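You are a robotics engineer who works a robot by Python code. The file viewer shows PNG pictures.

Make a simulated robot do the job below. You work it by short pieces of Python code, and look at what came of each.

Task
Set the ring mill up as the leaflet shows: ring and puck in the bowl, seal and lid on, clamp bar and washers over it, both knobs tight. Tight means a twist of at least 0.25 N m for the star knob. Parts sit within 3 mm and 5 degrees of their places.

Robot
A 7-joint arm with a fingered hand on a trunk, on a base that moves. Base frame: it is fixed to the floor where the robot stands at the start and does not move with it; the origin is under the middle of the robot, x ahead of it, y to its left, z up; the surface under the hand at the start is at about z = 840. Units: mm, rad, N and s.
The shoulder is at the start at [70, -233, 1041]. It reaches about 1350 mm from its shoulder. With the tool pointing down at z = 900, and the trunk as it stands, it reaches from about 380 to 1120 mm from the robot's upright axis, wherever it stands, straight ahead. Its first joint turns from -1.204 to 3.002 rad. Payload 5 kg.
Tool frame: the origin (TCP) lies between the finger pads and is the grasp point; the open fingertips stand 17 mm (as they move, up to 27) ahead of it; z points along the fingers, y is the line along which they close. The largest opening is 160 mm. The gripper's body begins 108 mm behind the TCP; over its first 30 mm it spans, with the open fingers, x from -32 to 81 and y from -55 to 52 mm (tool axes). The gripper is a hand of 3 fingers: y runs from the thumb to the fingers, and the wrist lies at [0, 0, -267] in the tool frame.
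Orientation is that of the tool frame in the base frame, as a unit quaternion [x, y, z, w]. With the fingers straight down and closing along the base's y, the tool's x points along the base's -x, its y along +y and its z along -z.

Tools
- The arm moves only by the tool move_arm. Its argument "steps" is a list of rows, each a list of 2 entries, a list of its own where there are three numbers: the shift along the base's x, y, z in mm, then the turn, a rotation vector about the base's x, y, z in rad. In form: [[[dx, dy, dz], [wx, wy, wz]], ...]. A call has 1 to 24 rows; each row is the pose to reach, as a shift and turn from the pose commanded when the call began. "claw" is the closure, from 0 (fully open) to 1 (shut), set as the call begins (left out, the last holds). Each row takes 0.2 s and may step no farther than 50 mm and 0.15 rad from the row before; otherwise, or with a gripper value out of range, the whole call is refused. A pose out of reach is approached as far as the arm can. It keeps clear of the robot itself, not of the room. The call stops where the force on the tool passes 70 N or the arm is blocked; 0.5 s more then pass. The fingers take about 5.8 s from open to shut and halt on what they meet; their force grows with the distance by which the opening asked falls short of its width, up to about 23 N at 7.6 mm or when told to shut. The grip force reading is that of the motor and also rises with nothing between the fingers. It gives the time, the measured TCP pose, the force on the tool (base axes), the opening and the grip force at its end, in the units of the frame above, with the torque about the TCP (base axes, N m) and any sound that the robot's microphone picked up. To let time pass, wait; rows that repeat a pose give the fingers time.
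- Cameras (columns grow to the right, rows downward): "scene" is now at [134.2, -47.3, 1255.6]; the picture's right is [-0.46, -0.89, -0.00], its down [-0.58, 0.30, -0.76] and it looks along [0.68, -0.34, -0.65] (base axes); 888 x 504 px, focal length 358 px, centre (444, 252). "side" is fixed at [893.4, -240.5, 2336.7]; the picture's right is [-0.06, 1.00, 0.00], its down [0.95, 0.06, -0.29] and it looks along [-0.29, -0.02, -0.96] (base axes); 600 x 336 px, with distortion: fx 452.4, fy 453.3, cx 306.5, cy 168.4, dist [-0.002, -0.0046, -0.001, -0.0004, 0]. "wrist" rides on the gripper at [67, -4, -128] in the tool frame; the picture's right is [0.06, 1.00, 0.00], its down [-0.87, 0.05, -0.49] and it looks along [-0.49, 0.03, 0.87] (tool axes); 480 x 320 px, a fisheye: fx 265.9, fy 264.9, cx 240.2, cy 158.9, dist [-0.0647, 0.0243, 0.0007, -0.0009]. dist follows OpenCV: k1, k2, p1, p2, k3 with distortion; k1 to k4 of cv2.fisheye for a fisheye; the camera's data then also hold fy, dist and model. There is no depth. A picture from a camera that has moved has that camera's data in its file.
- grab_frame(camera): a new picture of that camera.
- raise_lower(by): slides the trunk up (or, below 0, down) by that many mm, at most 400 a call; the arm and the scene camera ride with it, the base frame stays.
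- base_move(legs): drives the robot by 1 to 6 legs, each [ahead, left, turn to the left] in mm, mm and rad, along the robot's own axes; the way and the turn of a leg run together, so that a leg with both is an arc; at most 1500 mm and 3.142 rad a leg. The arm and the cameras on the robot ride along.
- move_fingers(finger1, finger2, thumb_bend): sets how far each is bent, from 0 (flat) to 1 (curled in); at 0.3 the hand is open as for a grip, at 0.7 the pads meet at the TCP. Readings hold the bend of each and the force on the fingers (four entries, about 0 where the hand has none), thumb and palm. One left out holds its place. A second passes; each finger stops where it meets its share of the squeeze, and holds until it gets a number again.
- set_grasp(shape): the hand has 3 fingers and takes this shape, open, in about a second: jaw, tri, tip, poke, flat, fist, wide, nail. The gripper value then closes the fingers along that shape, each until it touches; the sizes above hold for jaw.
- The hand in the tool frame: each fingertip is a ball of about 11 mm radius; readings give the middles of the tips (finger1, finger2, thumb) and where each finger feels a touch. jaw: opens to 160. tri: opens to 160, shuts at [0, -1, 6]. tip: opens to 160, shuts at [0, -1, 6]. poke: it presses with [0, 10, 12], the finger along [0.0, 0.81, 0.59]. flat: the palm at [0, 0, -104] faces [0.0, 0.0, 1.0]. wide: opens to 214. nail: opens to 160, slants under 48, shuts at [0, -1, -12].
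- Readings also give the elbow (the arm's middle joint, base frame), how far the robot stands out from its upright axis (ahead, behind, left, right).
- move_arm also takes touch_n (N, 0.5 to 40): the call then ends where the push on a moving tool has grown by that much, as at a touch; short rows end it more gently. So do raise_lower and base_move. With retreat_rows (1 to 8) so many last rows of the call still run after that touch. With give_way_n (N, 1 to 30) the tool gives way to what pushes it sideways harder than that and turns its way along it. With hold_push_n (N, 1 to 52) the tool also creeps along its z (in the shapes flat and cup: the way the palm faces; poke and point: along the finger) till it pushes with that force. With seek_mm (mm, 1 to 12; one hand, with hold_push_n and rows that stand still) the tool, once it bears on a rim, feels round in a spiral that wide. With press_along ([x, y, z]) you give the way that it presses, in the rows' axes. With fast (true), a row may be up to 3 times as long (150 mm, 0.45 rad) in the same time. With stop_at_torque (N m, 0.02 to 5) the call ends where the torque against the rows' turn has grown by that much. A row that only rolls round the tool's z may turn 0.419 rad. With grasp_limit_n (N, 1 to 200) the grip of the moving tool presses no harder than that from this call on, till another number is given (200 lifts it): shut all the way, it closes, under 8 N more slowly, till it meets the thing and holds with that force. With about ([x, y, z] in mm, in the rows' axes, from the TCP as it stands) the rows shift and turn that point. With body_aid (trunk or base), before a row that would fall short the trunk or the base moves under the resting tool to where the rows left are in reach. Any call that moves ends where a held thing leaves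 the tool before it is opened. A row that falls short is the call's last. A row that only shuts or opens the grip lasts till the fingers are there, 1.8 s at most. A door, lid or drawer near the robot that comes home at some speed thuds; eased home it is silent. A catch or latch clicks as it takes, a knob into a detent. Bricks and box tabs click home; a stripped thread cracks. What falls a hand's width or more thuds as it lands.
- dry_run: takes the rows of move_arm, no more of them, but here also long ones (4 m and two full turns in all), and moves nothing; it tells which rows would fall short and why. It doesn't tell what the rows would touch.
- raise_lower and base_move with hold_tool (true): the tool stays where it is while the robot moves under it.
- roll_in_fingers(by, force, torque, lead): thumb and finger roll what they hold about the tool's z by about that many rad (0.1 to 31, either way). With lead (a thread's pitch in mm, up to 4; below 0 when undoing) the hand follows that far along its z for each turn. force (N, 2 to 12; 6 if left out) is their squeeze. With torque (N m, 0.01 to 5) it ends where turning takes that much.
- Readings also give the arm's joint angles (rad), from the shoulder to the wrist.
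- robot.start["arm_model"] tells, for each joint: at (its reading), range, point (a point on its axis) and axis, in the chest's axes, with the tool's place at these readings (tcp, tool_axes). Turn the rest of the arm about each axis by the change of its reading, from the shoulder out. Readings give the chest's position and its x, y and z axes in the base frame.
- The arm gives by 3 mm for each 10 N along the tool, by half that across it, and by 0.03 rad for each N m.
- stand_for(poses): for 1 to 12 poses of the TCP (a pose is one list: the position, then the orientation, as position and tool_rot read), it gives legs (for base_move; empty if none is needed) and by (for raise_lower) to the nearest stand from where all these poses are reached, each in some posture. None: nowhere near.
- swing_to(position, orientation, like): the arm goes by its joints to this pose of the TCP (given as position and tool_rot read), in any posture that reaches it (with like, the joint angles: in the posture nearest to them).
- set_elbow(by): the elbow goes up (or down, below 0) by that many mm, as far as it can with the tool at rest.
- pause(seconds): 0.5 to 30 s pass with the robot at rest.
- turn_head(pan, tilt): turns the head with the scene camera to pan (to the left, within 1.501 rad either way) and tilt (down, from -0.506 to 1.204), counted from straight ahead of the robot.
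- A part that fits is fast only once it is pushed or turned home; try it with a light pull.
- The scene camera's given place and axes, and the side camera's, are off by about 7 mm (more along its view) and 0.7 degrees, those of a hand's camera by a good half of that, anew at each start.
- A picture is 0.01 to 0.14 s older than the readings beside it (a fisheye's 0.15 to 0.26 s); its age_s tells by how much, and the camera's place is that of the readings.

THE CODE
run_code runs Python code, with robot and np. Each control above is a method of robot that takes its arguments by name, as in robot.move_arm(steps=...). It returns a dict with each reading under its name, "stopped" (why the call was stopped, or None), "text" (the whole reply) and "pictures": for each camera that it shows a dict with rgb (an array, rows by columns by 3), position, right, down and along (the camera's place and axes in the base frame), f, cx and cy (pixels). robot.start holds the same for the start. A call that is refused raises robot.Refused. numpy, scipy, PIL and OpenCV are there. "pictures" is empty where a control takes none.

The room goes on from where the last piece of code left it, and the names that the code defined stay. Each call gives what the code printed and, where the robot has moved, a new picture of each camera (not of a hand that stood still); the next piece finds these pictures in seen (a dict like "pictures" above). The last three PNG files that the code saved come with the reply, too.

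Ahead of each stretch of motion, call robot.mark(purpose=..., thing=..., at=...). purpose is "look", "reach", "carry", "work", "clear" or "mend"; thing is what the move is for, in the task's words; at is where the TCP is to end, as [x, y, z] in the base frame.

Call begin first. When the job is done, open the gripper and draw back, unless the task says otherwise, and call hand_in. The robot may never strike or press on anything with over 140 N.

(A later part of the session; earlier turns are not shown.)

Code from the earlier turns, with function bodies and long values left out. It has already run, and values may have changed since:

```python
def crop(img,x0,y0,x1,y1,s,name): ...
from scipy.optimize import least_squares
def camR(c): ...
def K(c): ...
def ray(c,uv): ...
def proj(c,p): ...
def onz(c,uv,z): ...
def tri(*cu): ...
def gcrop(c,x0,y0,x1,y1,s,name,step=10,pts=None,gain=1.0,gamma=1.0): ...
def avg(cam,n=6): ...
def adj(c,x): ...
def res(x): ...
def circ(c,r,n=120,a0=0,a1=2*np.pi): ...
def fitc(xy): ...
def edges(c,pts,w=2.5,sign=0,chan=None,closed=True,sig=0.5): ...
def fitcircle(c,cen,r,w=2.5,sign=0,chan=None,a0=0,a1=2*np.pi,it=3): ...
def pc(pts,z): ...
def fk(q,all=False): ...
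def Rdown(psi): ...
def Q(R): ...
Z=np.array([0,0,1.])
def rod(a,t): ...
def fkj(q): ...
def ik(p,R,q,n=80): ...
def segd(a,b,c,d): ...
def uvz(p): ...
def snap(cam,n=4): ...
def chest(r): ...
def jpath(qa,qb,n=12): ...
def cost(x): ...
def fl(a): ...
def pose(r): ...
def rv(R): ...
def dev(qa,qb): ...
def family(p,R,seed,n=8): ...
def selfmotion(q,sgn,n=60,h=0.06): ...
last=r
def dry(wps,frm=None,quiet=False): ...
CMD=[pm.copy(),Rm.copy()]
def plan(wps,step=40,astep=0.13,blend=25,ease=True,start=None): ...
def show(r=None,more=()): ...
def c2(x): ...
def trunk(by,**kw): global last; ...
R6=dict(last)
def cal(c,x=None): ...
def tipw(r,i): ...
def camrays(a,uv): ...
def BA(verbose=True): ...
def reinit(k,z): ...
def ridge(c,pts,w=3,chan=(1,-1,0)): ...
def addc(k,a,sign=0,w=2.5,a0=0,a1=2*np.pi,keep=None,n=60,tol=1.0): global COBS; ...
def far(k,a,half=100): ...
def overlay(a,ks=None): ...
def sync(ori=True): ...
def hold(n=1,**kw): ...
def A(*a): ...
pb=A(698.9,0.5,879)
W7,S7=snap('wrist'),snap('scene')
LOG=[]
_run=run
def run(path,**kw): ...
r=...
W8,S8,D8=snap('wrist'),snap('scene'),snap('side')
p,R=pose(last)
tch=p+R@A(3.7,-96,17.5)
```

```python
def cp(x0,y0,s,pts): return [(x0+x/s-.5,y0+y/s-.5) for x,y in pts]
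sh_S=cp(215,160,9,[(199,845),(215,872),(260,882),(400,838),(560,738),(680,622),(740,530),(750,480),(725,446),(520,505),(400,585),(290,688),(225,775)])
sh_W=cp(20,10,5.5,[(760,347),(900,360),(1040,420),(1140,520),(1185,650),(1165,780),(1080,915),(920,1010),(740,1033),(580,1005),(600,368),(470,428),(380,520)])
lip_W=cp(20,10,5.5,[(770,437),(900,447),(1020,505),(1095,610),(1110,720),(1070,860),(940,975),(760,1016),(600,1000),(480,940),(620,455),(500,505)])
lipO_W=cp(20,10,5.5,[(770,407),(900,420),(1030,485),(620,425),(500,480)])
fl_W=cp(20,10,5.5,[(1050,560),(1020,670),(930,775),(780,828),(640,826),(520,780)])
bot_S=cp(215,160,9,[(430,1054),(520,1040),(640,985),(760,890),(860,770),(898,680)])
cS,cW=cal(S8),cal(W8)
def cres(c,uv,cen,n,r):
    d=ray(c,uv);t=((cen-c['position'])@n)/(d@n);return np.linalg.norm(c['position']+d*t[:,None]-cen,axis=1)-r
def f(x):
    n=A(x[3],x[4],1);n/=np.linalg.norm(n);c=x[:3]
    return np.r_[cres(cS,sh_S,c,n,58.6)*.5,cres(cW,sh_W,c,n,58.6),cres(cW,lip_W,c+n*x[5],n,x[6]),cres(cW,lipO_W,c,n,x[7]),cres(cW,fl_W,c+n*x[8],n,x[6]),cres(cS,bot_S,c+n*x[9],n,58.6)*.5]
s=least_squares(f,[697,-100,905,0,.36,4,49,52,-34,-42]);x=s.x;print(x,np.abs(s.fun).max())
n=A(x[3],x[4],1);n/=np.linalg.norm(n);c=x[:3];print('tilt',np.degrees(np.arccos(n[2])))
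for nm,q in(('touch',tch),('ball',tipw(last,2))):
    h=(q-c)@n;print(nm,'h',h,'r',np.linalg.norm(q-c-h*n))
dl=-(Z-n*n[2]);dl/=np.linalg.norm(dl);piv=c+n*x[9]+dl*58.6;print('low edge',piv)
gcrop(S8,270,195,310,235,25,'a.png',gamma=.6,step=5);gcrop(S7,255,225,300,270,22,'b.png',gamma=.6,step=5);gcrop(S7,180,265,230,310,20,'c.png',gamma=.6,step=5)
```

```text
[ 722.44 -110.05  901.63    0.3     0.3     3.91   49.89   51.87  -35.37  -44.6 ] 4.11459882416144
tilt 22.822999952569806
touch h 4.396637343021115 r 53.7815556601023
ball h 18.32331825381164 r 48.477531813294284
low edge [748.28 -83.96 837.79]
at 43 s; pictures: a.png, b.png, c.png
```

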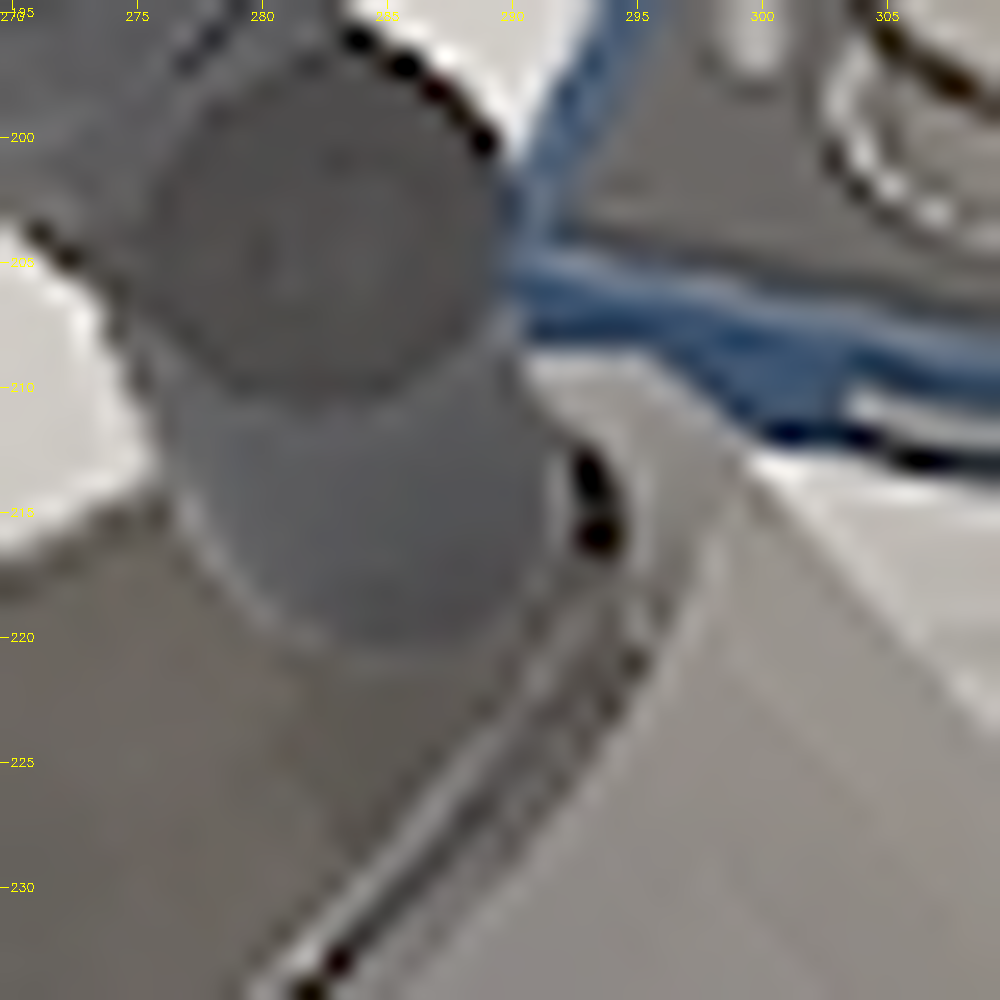

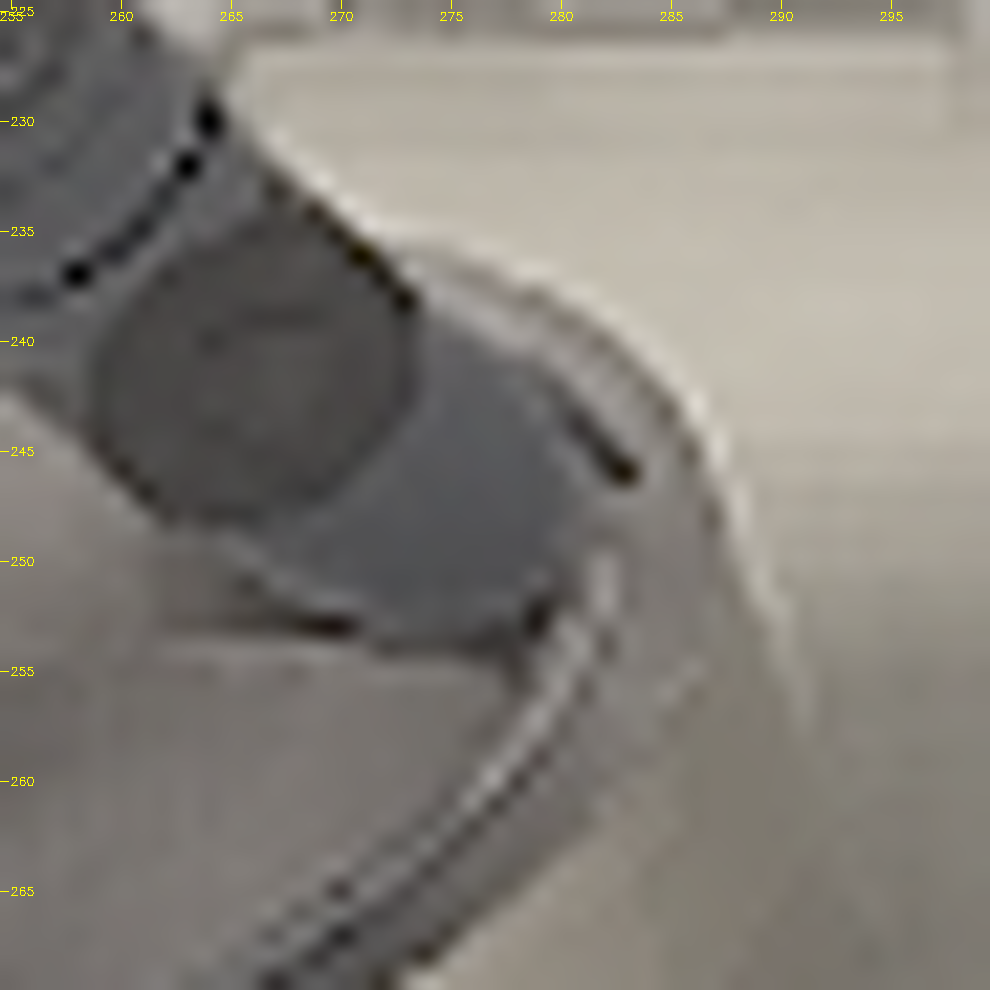

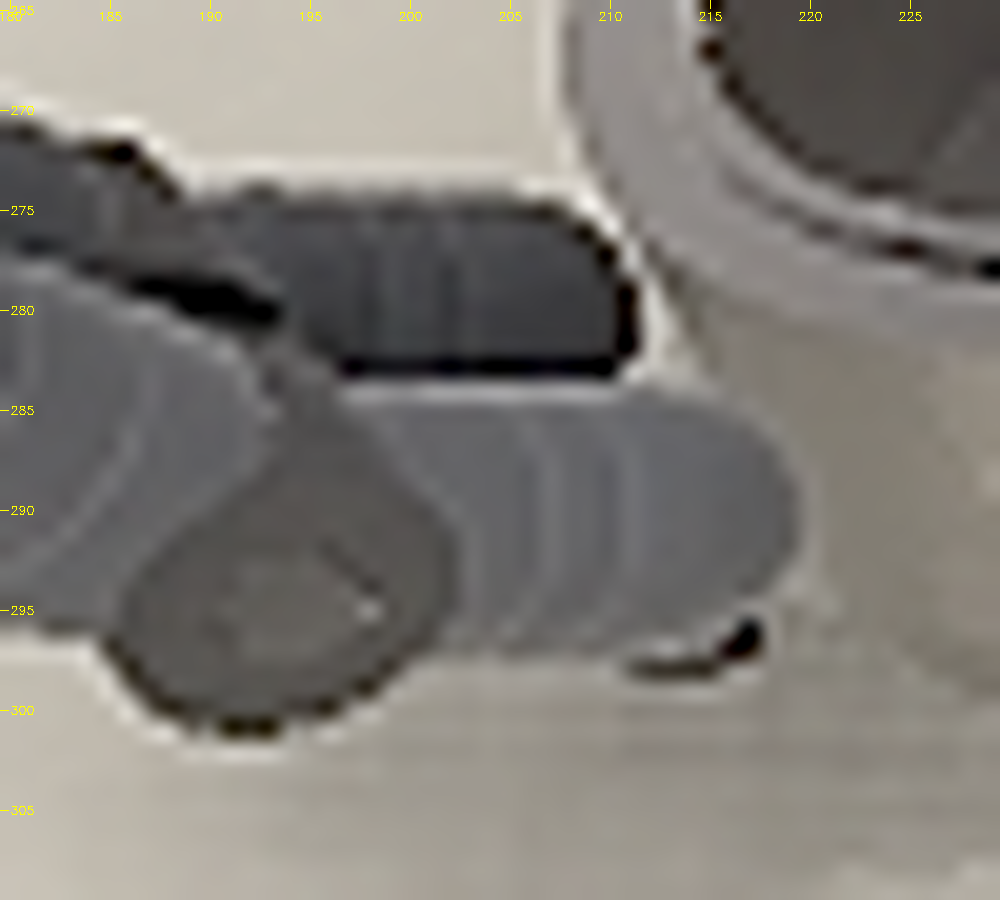

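```python
def tcirc(c,n,r,N=60):
    a=np.cross(n,[1,0,0]);a/=np.linalg.norm(a);b=np.cross(n,a);t=np.linspace(0,2*np.pi,N,endpoint=False)[:,None];return c+r*(np.cos(t)*a+np.sin(t)*b)
print(np.round(s.fun,1))
P3=np.r_[tcirc(c,n,58.6),tcirc(c+n*x[5],n,x[6]),tcirc(c+n*x[9],n,58.6)]
gcrop(S8,215,190,365,300,9,'a.png',gamma=.8,pts=proj(cS,P3));gcrop(W8,20,10,260,220,5,'b.png',gamma=.7,pts=proj(cW,P3));gcrop(D8,315,210,395,280,14,'c.png',gamma=.8,pts=proj(cal(D8),P3[:60]))
```

```text
[-1.3 -0.9 -0.6 -0.8 -0.8 -1.2 -0.5  0.2  1.1 -0.7 -2.2 -3.4 -2.9  0.1  0.6  0.8  0.7  0.6  0.9  3.5  4.1  0.7 -1.8  0.5  0.8  0.  -0.2  1.   1.1
 -0.5 -1.9 -0.2  1.9  0.2 -0.1 -0.6  0.2  1.1 -0.6  0.3  0.5 -0.2  0.  -2.1 -1.4  0.7 -0.1  0.1  0.9 -0.3  0.1  0.6 -0.2 -0.6  0.3]
at 43 s; pictures: a.png, b.png, c.png
```

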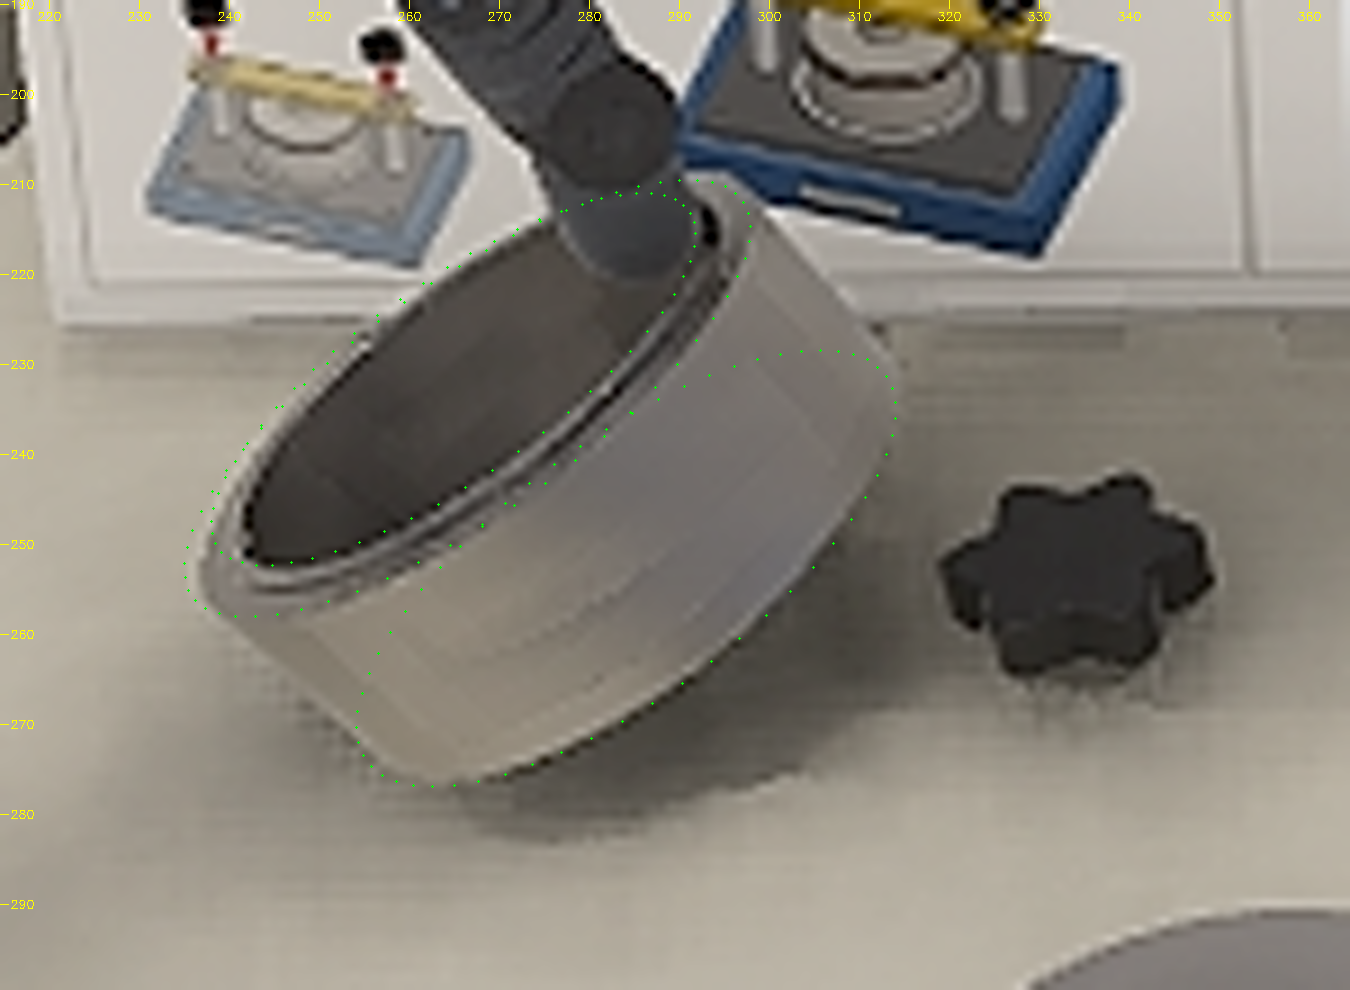

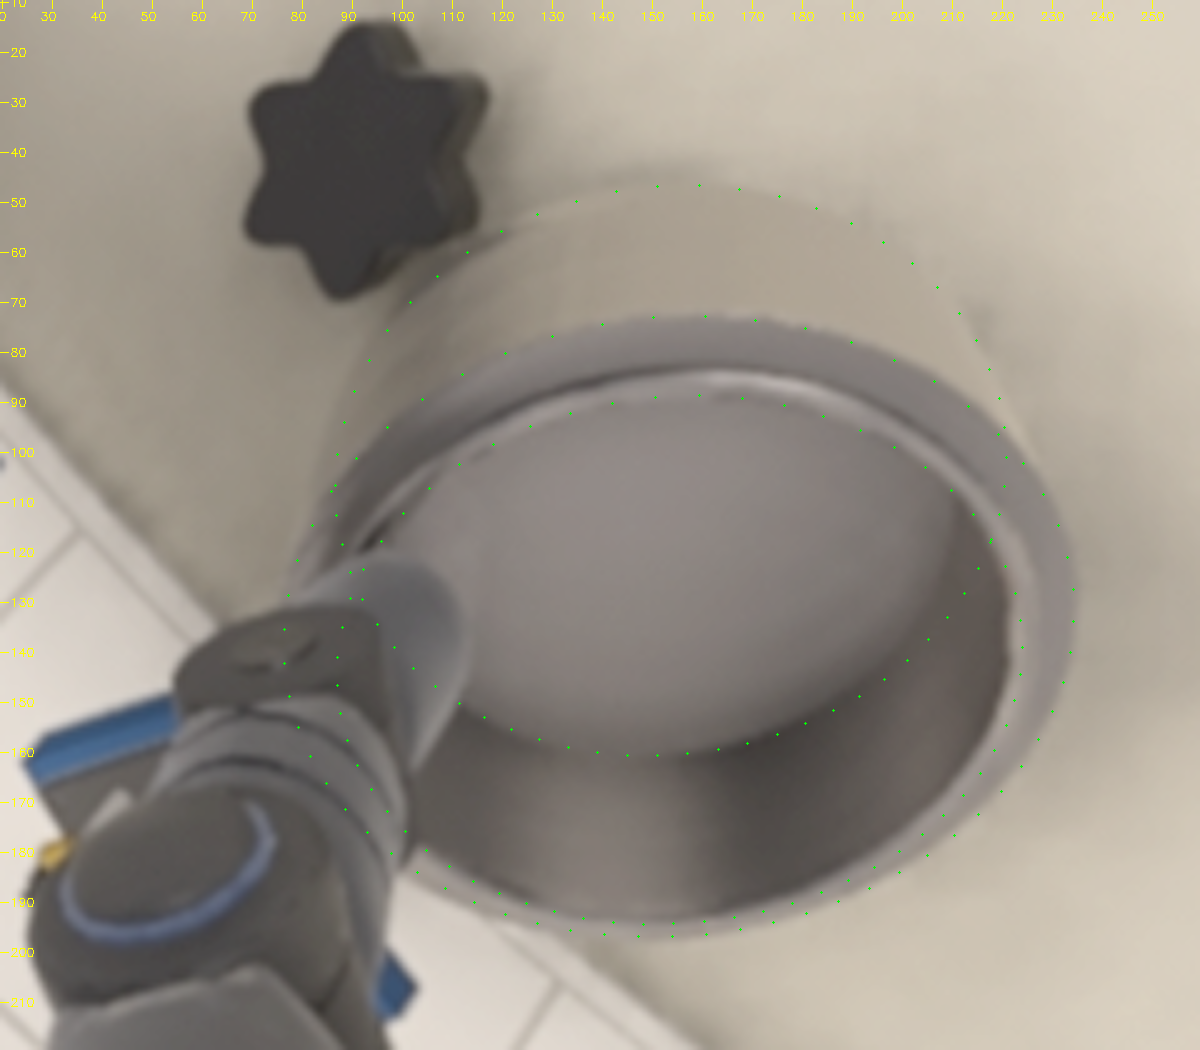

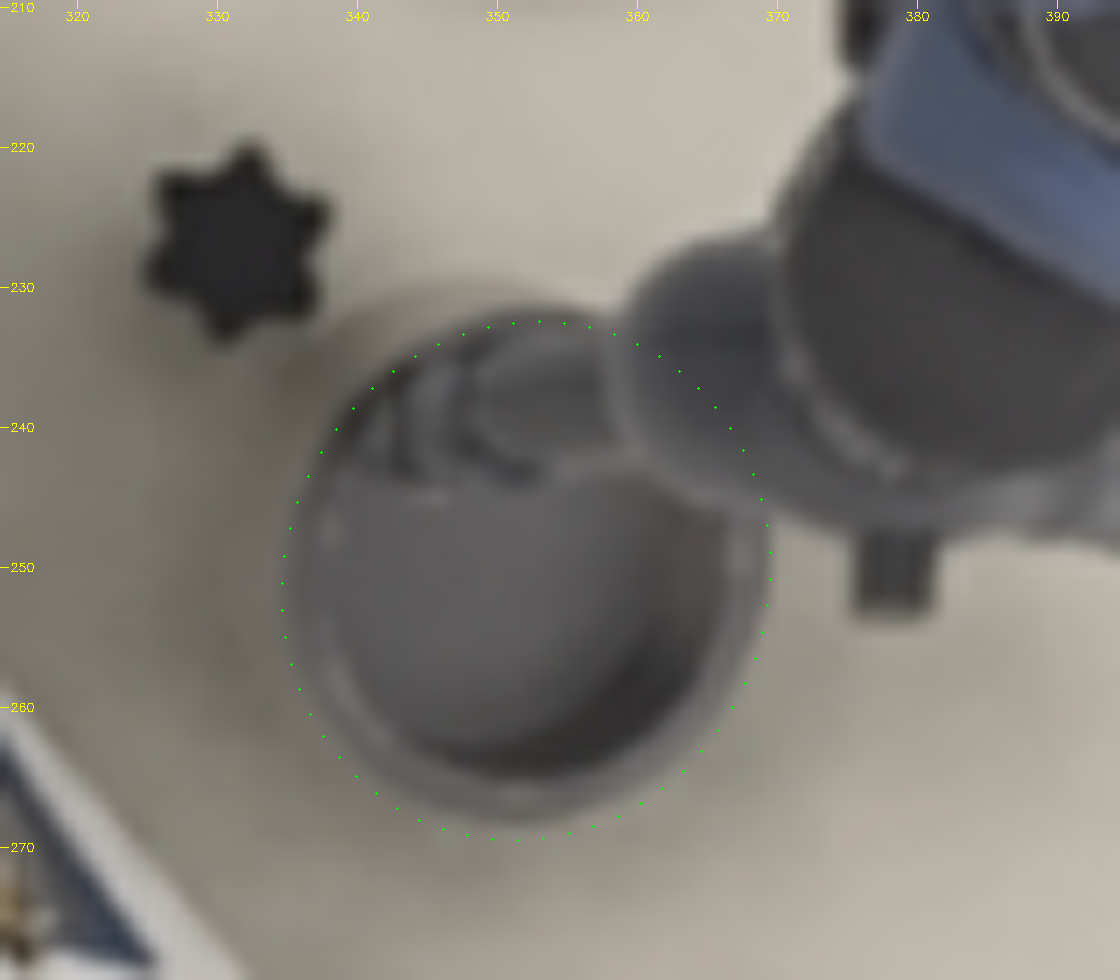

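```python
print(LOG[0]['finger forces'])
d=A(-.707,-.707,0);p0=CMD[0].copy()
path=[(p0+d*.85*((108*np.cos(t)-45*np.sin(t))-82.1)+Z*((108*np.sin(t)+45*np.cos(t))-83.3)*1.08,CMD[1]) for t in np.radians(np.linspace(22.8,0,11)[1:])]
robot.mark(purpose='mend',thing='bowl',at=fl(path[-1][0]))
r=run(path);show(r,('fingertips','finger forces'))
```

```text
[0.1, 0.1, 0.0, 0.0, 105.6, 0.1]
stop: None | p [682.6 -72.7 905.6] cmd [684.44 -70.56 903.64] psi 0.2 z [-0.002, -0.01, -1.0] | F [-0.4, 1.4, -1.0] M [0.0, -0.02, -0.01] w 159.2 g 0.1 | q [2.239, -0.073, -1.808, 1.777, -1.152, 0.585, 1.103] chest z 1041.3 ('fingertips', [[14.3, 91.2, 5.2], [-15.1, 90.9, 6.1], [0.0, -92.8, 5.5]]) ('finger forces', [0.1, 0.1, 0.1, 0.0, 0.1, 0.0])
    {"joints allow a turn about the tool's z of": [1.92, -3.491], 'stops so far': 1}
at 47 s; pictures: scene, wrist, side
```

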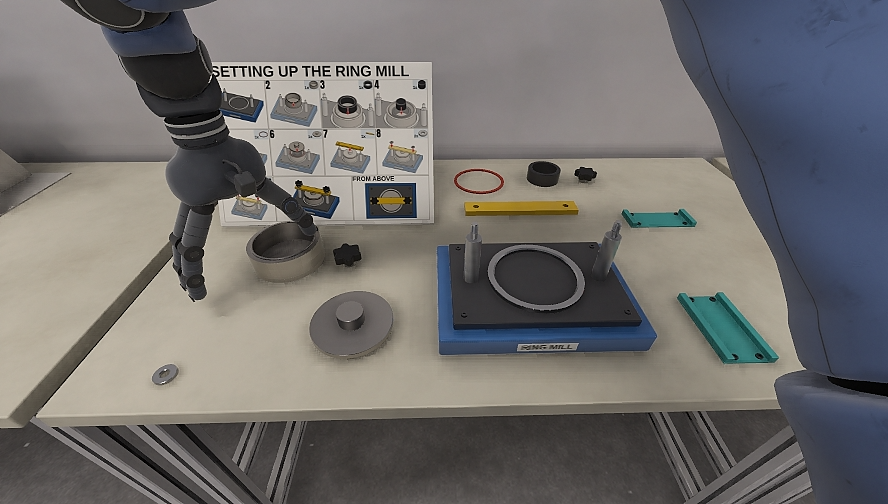

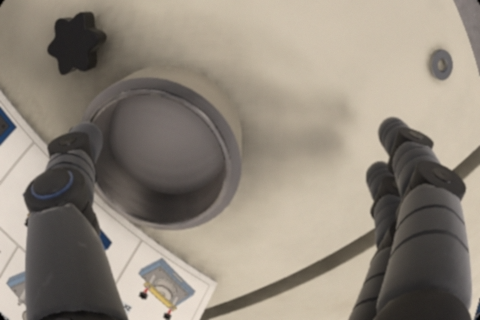

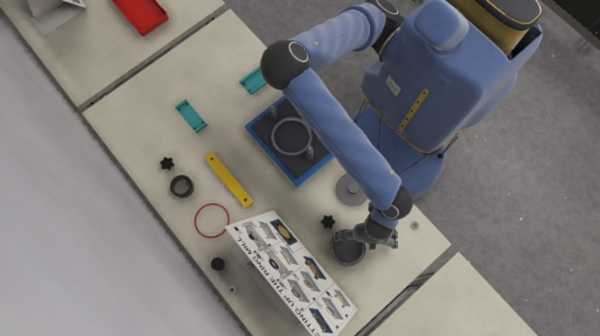

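```python
W9,S9=snap('wrist'),snap('scene')
c0=onz(cal(W9),[(163,152)],882.4)
cb,rb,err,e=fitcircle(cal(W9),c0,58.6,6,1,a0=0,a1=np.radians(215));print(cb,rb,err)
print(fitcircle(cal(S9),cb,58.6,2.5,1,a0=0,a1=np.radians(215))[:3])
def go(wps,step=40,**kw):
    sync();pk={k:kw.pop(k) for k in('astep','blend','ease') if k in kw}
    r=run(plan(wps,step=step,**pk),**kw);return r
robot.mark(purpose='reach',thing='bowl',at=[float(cb[0]),float(cb[1]),879])
r=go([(pose(last)[0]+Z*14,Rdown(0)),A(cb[0],cb[1],918)],step=14,blend=4);show(r,('fingertips','finger forces'))
W10=snap('wrist');print(fitcircle(cal(W10),cb,58.6,6,1)[:3])
```

```text
[ 699.78 -121.94  882.4 ] 60.60003160442133 0.5962604997181984
(array([ 690.79, -139.27,  882.4 ]), np.float64(74.73551283314751), np.float64(0.635561554422857))
stop: None | p [ 699.9 -121.3  919.6] cmd [ 699.78 -121.94  918.  ] psi -0.1 z [-0.0, -0.002, -1.0] | F [0.9, 0.0, -0.5] M [-0.02, 0.0, 0.0] w 159.2 g 0.0 | q [2.25, -0.037, -1.859, 1.723, -1.15, 0.62, 1.007] chest z 1041.5 ('fingertips', [[14.3, 91.2, 5.2], [-15.1, 90.9, 6.1], [0.0, -92.8, 5.5]]) ('finger forces', [0.1, 0.0, 0.1, 0.1, 0.0, 0.1])
    {"joints allow a turn about the tool's z of": [2.094, -3.665], 'stops so far': 1}
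(array([ 704.41, -124.44,  882.4 ]), np.float64(58.081856072986355), np.float64(0.5686881274796676))
at 48 s; pictures: scene, wrist, side
```

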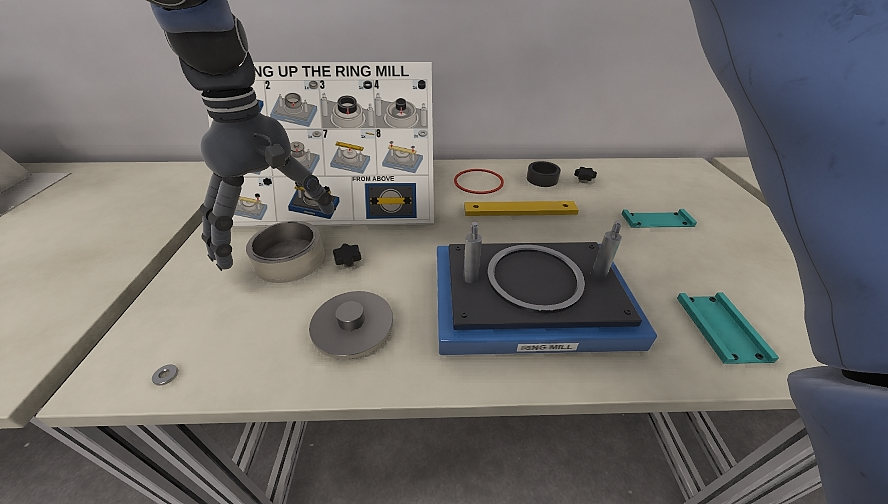

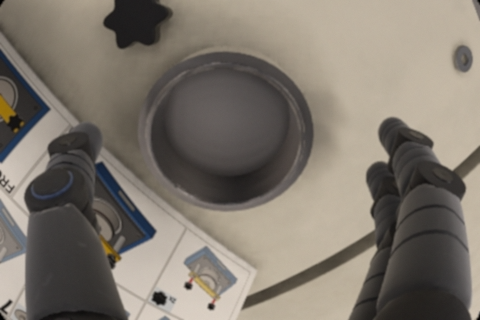

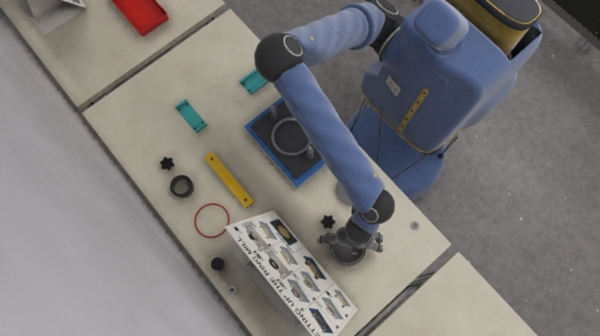

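```python
S10=snap('scene');R10=dict(last)
cb,rb,err,e=fitcircle(cal(W10),A(704.4,-124.4,882.4),58.6,2.5,1);print(cb,rb,err,fitcircle(cal(S10),cb,58.6,2,1)[:3])
robot.mark(purpose='reach',thing='bowl',at=[float(cb[0]),float(cb[1]),872])
r=go([(A(cb[0],cb[1],900),Rdown(0)),A(cb[0],cb[1],872)],step=8,blend=4,touch_n=4);show(r,('fingertips','finger forces'))
if not r['stopped'] and 'touch' not in r:
    r=hold(1,claw=1.0);show(r,('fingertips','finger forces'))
```

```text
[ 704.67 -124.83  882.4 ] 57.84901313522388 0.42563177809250874 (array([ 709.98, -126.75,  882.4 ]), np.float64(58.47926196250739), np.float64(0.4930103966420205))
stop: None | p [ 706.1 -124.9  871.3] cmd [ 704.67 -124.83  872.  ] psi -0.1 z [-0.0, -0.004, -1.0] | F [0.8, 0.2, 0.4] M [0.0, -0.03, 0.02] w 159.2 g 0.1 | q [2.197, -0.051, -1.894, 1.731, -1.117, 0.555, 1.023] chest z 1041.2 ('fingertips', [[14.3, 91.2, 5.2], [-15.1, 90.9, 6.1], [0.0, -92.8, 5.5]]) ('finger forces', [0.1, 0.0, 0.0, 0.1, 0.0, 0.1])
    {"joints allow a turn about the tool's z of": [2.094, -3.316], 'stops so far': 1}
stop: None | p [ 706.  -125.3  871.5] cmd [ 704.67 -124.83  872.  ] psi -0.1 z [-0.0, -0.002, -1.0] | F [0.0, -0.7, -0.2] M [0.05, 0.04, 0.01] w 105.1 g 23.0 | q [2.196, -0.049, -1.894, 1.733, -1.117, 0.555, 1.023] chest z 1041.2 ('fingertips', [[15.6, 61.1, 6.8], [-14.0, 63.3, 4.9], [-0.2, -69.1, 5.3]]) ('finger forces', [10.8, 12.0, 0.0, 0.0, 24.1, 0.1])
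    {'mean force': [0.0, -0.2, -0.09], 'touch': [[14.0, 53.1, 7.4], [-13.8, 55.1, 6.4], [-0.6, -61.0, 1.5]], "joints allow a turn about the tool's z of": [2.094, -3.316], 'stops so far': 1}
at 54 s; pictures: scene, wrist, side
```

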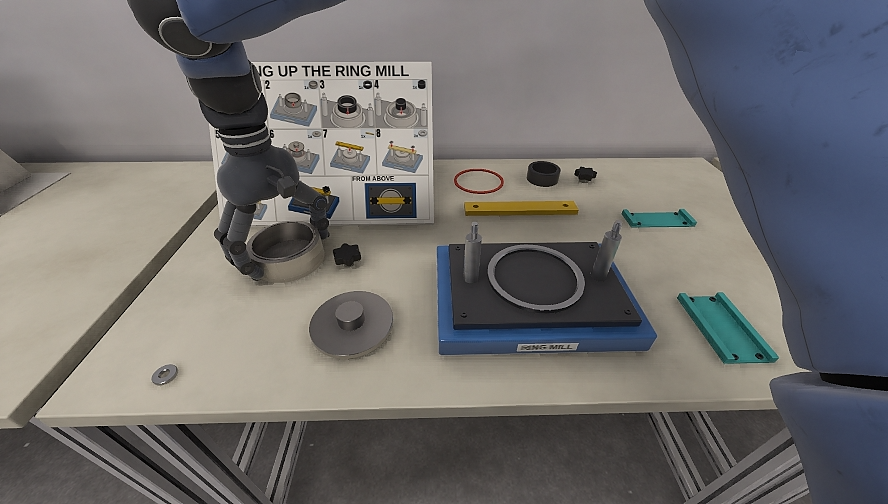

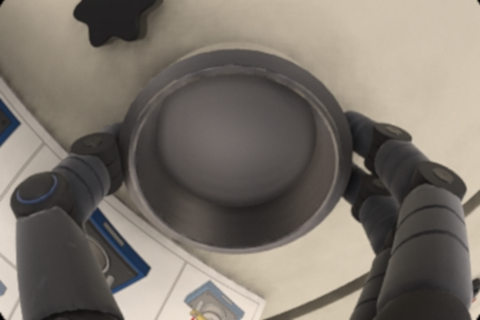

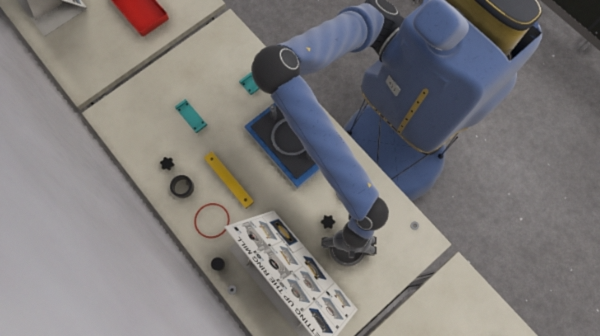

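```python
W11,S11=snap('wrist'),snap('scene');R11=dict(last)
MC=A(345.4,-331.8,0)
robot.mark(purpose='carry',thing='bowl',at=[345.4,-331.8,922])
sync();p=CMD[0].copy()
r=run([(p+Z*z,Rdown(0)) for z in(2,6,12,20,28)]);show(r,('fingertips','finger forces'))
if r['contact_force'][2]<-6 and r['grasp_force']>15:
    sync()
    path=plan([(p+A(-20,-12,150),Rdown(0)),A(520,-230,1065),A(400,-300,1065),MC+Z*1050],step=30,blend=30);t=dry(path)
    if t.startswith('every'):
        r=run(path);show(r,('fingertips','finger forces'))
```

```text
stop: None | p [ 705.3 -124.1  898.6] cmd [ 706.  -125.3  899.5] psi -0.2 z [-0.004, 0.0, -1.0] | F [-0.2, -0.8, -18.0] M [0.04, 0.09, 0.01] w 104.8 g 22.9 | q [2.225, -0.044, -1.873, 1.717, -1.141, 0.595, 1.005] chest z 1041.2 ('fingertips', [[15.6, 61.1, 6.8], [-15.2, 62.9, 7.1], [-0.2, -69.1, 5.3]]) ('finger forces', [11.9, 12.4, 0.0, 0.0, 24.1, 0.1])
    {'touch': [[13.8, 52.7, 7.1], [-13.4, 55.0, 7.5], [-1.4, -62.3, 1.1]], "joints allow a turn about the tool's z of": [2.094, -3.491], 'stops so far': 1}
every row is in reach
stop: None | p [ 344.4 -333.5 1049.8] cmd [ 345.4 -331.8 1050. ] psi 0.2 z [0.002, 0.0, -1.0] | F [0.0, 0.2, -17.4] M [0.04, 0.12, -0.02] w 104.8 g 22.9 | q [2.63, 0.668, -1.981, 2.239, -1.299, 0.805, 0.719] chest z 1040.8 ('fingertips', [[15.6, 61.1, 6.8], [-15.2, 62.9, 7.1], [-0.2, -69.1, 5.3]]) ('finger forces', [11.8, 12.5, 0.0, 0.0, 24.1, 0.0])
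    {'touch': [[13.5, 53.3, 6.7], [-14.0, 54.6, 6.7], [-0.8, -60.8, 1.2]], "joints allow a turn about the tool's z of": [2.269, -3.665], 'stops so far': 1}
at 59 s; pictures: scene, wrist, side
```

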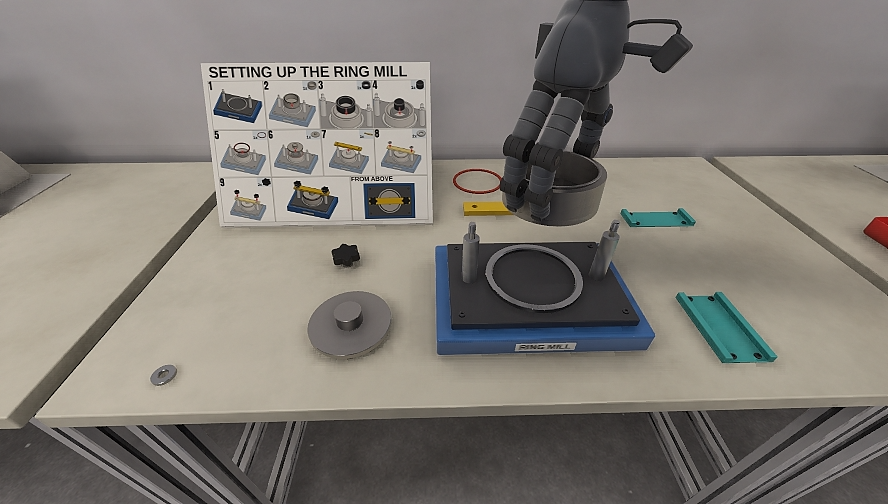

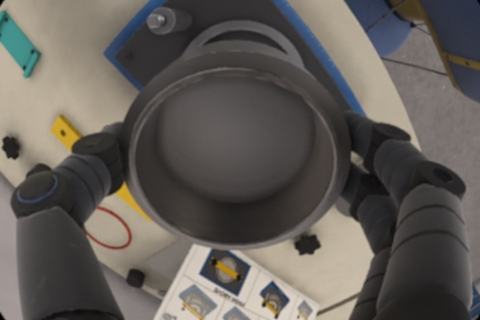

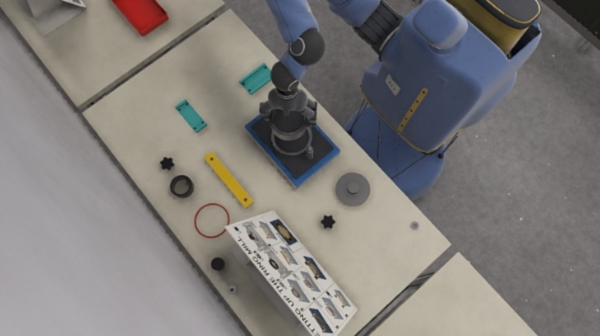

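```python
W12,S12=snap('wrist'),snap('scene');R12=dict(last)
gcrop(W11,105,30,365,265,5,'a.png',gamma=.6);gcrop(W12,105,0,365,265,5,'b.png',gamma=.6);gcrop(S12,485,135,625,245,10,'c.png',gamma=.6)
```

```text
at 59 s; pictures: a.png, b.png, c.png
```

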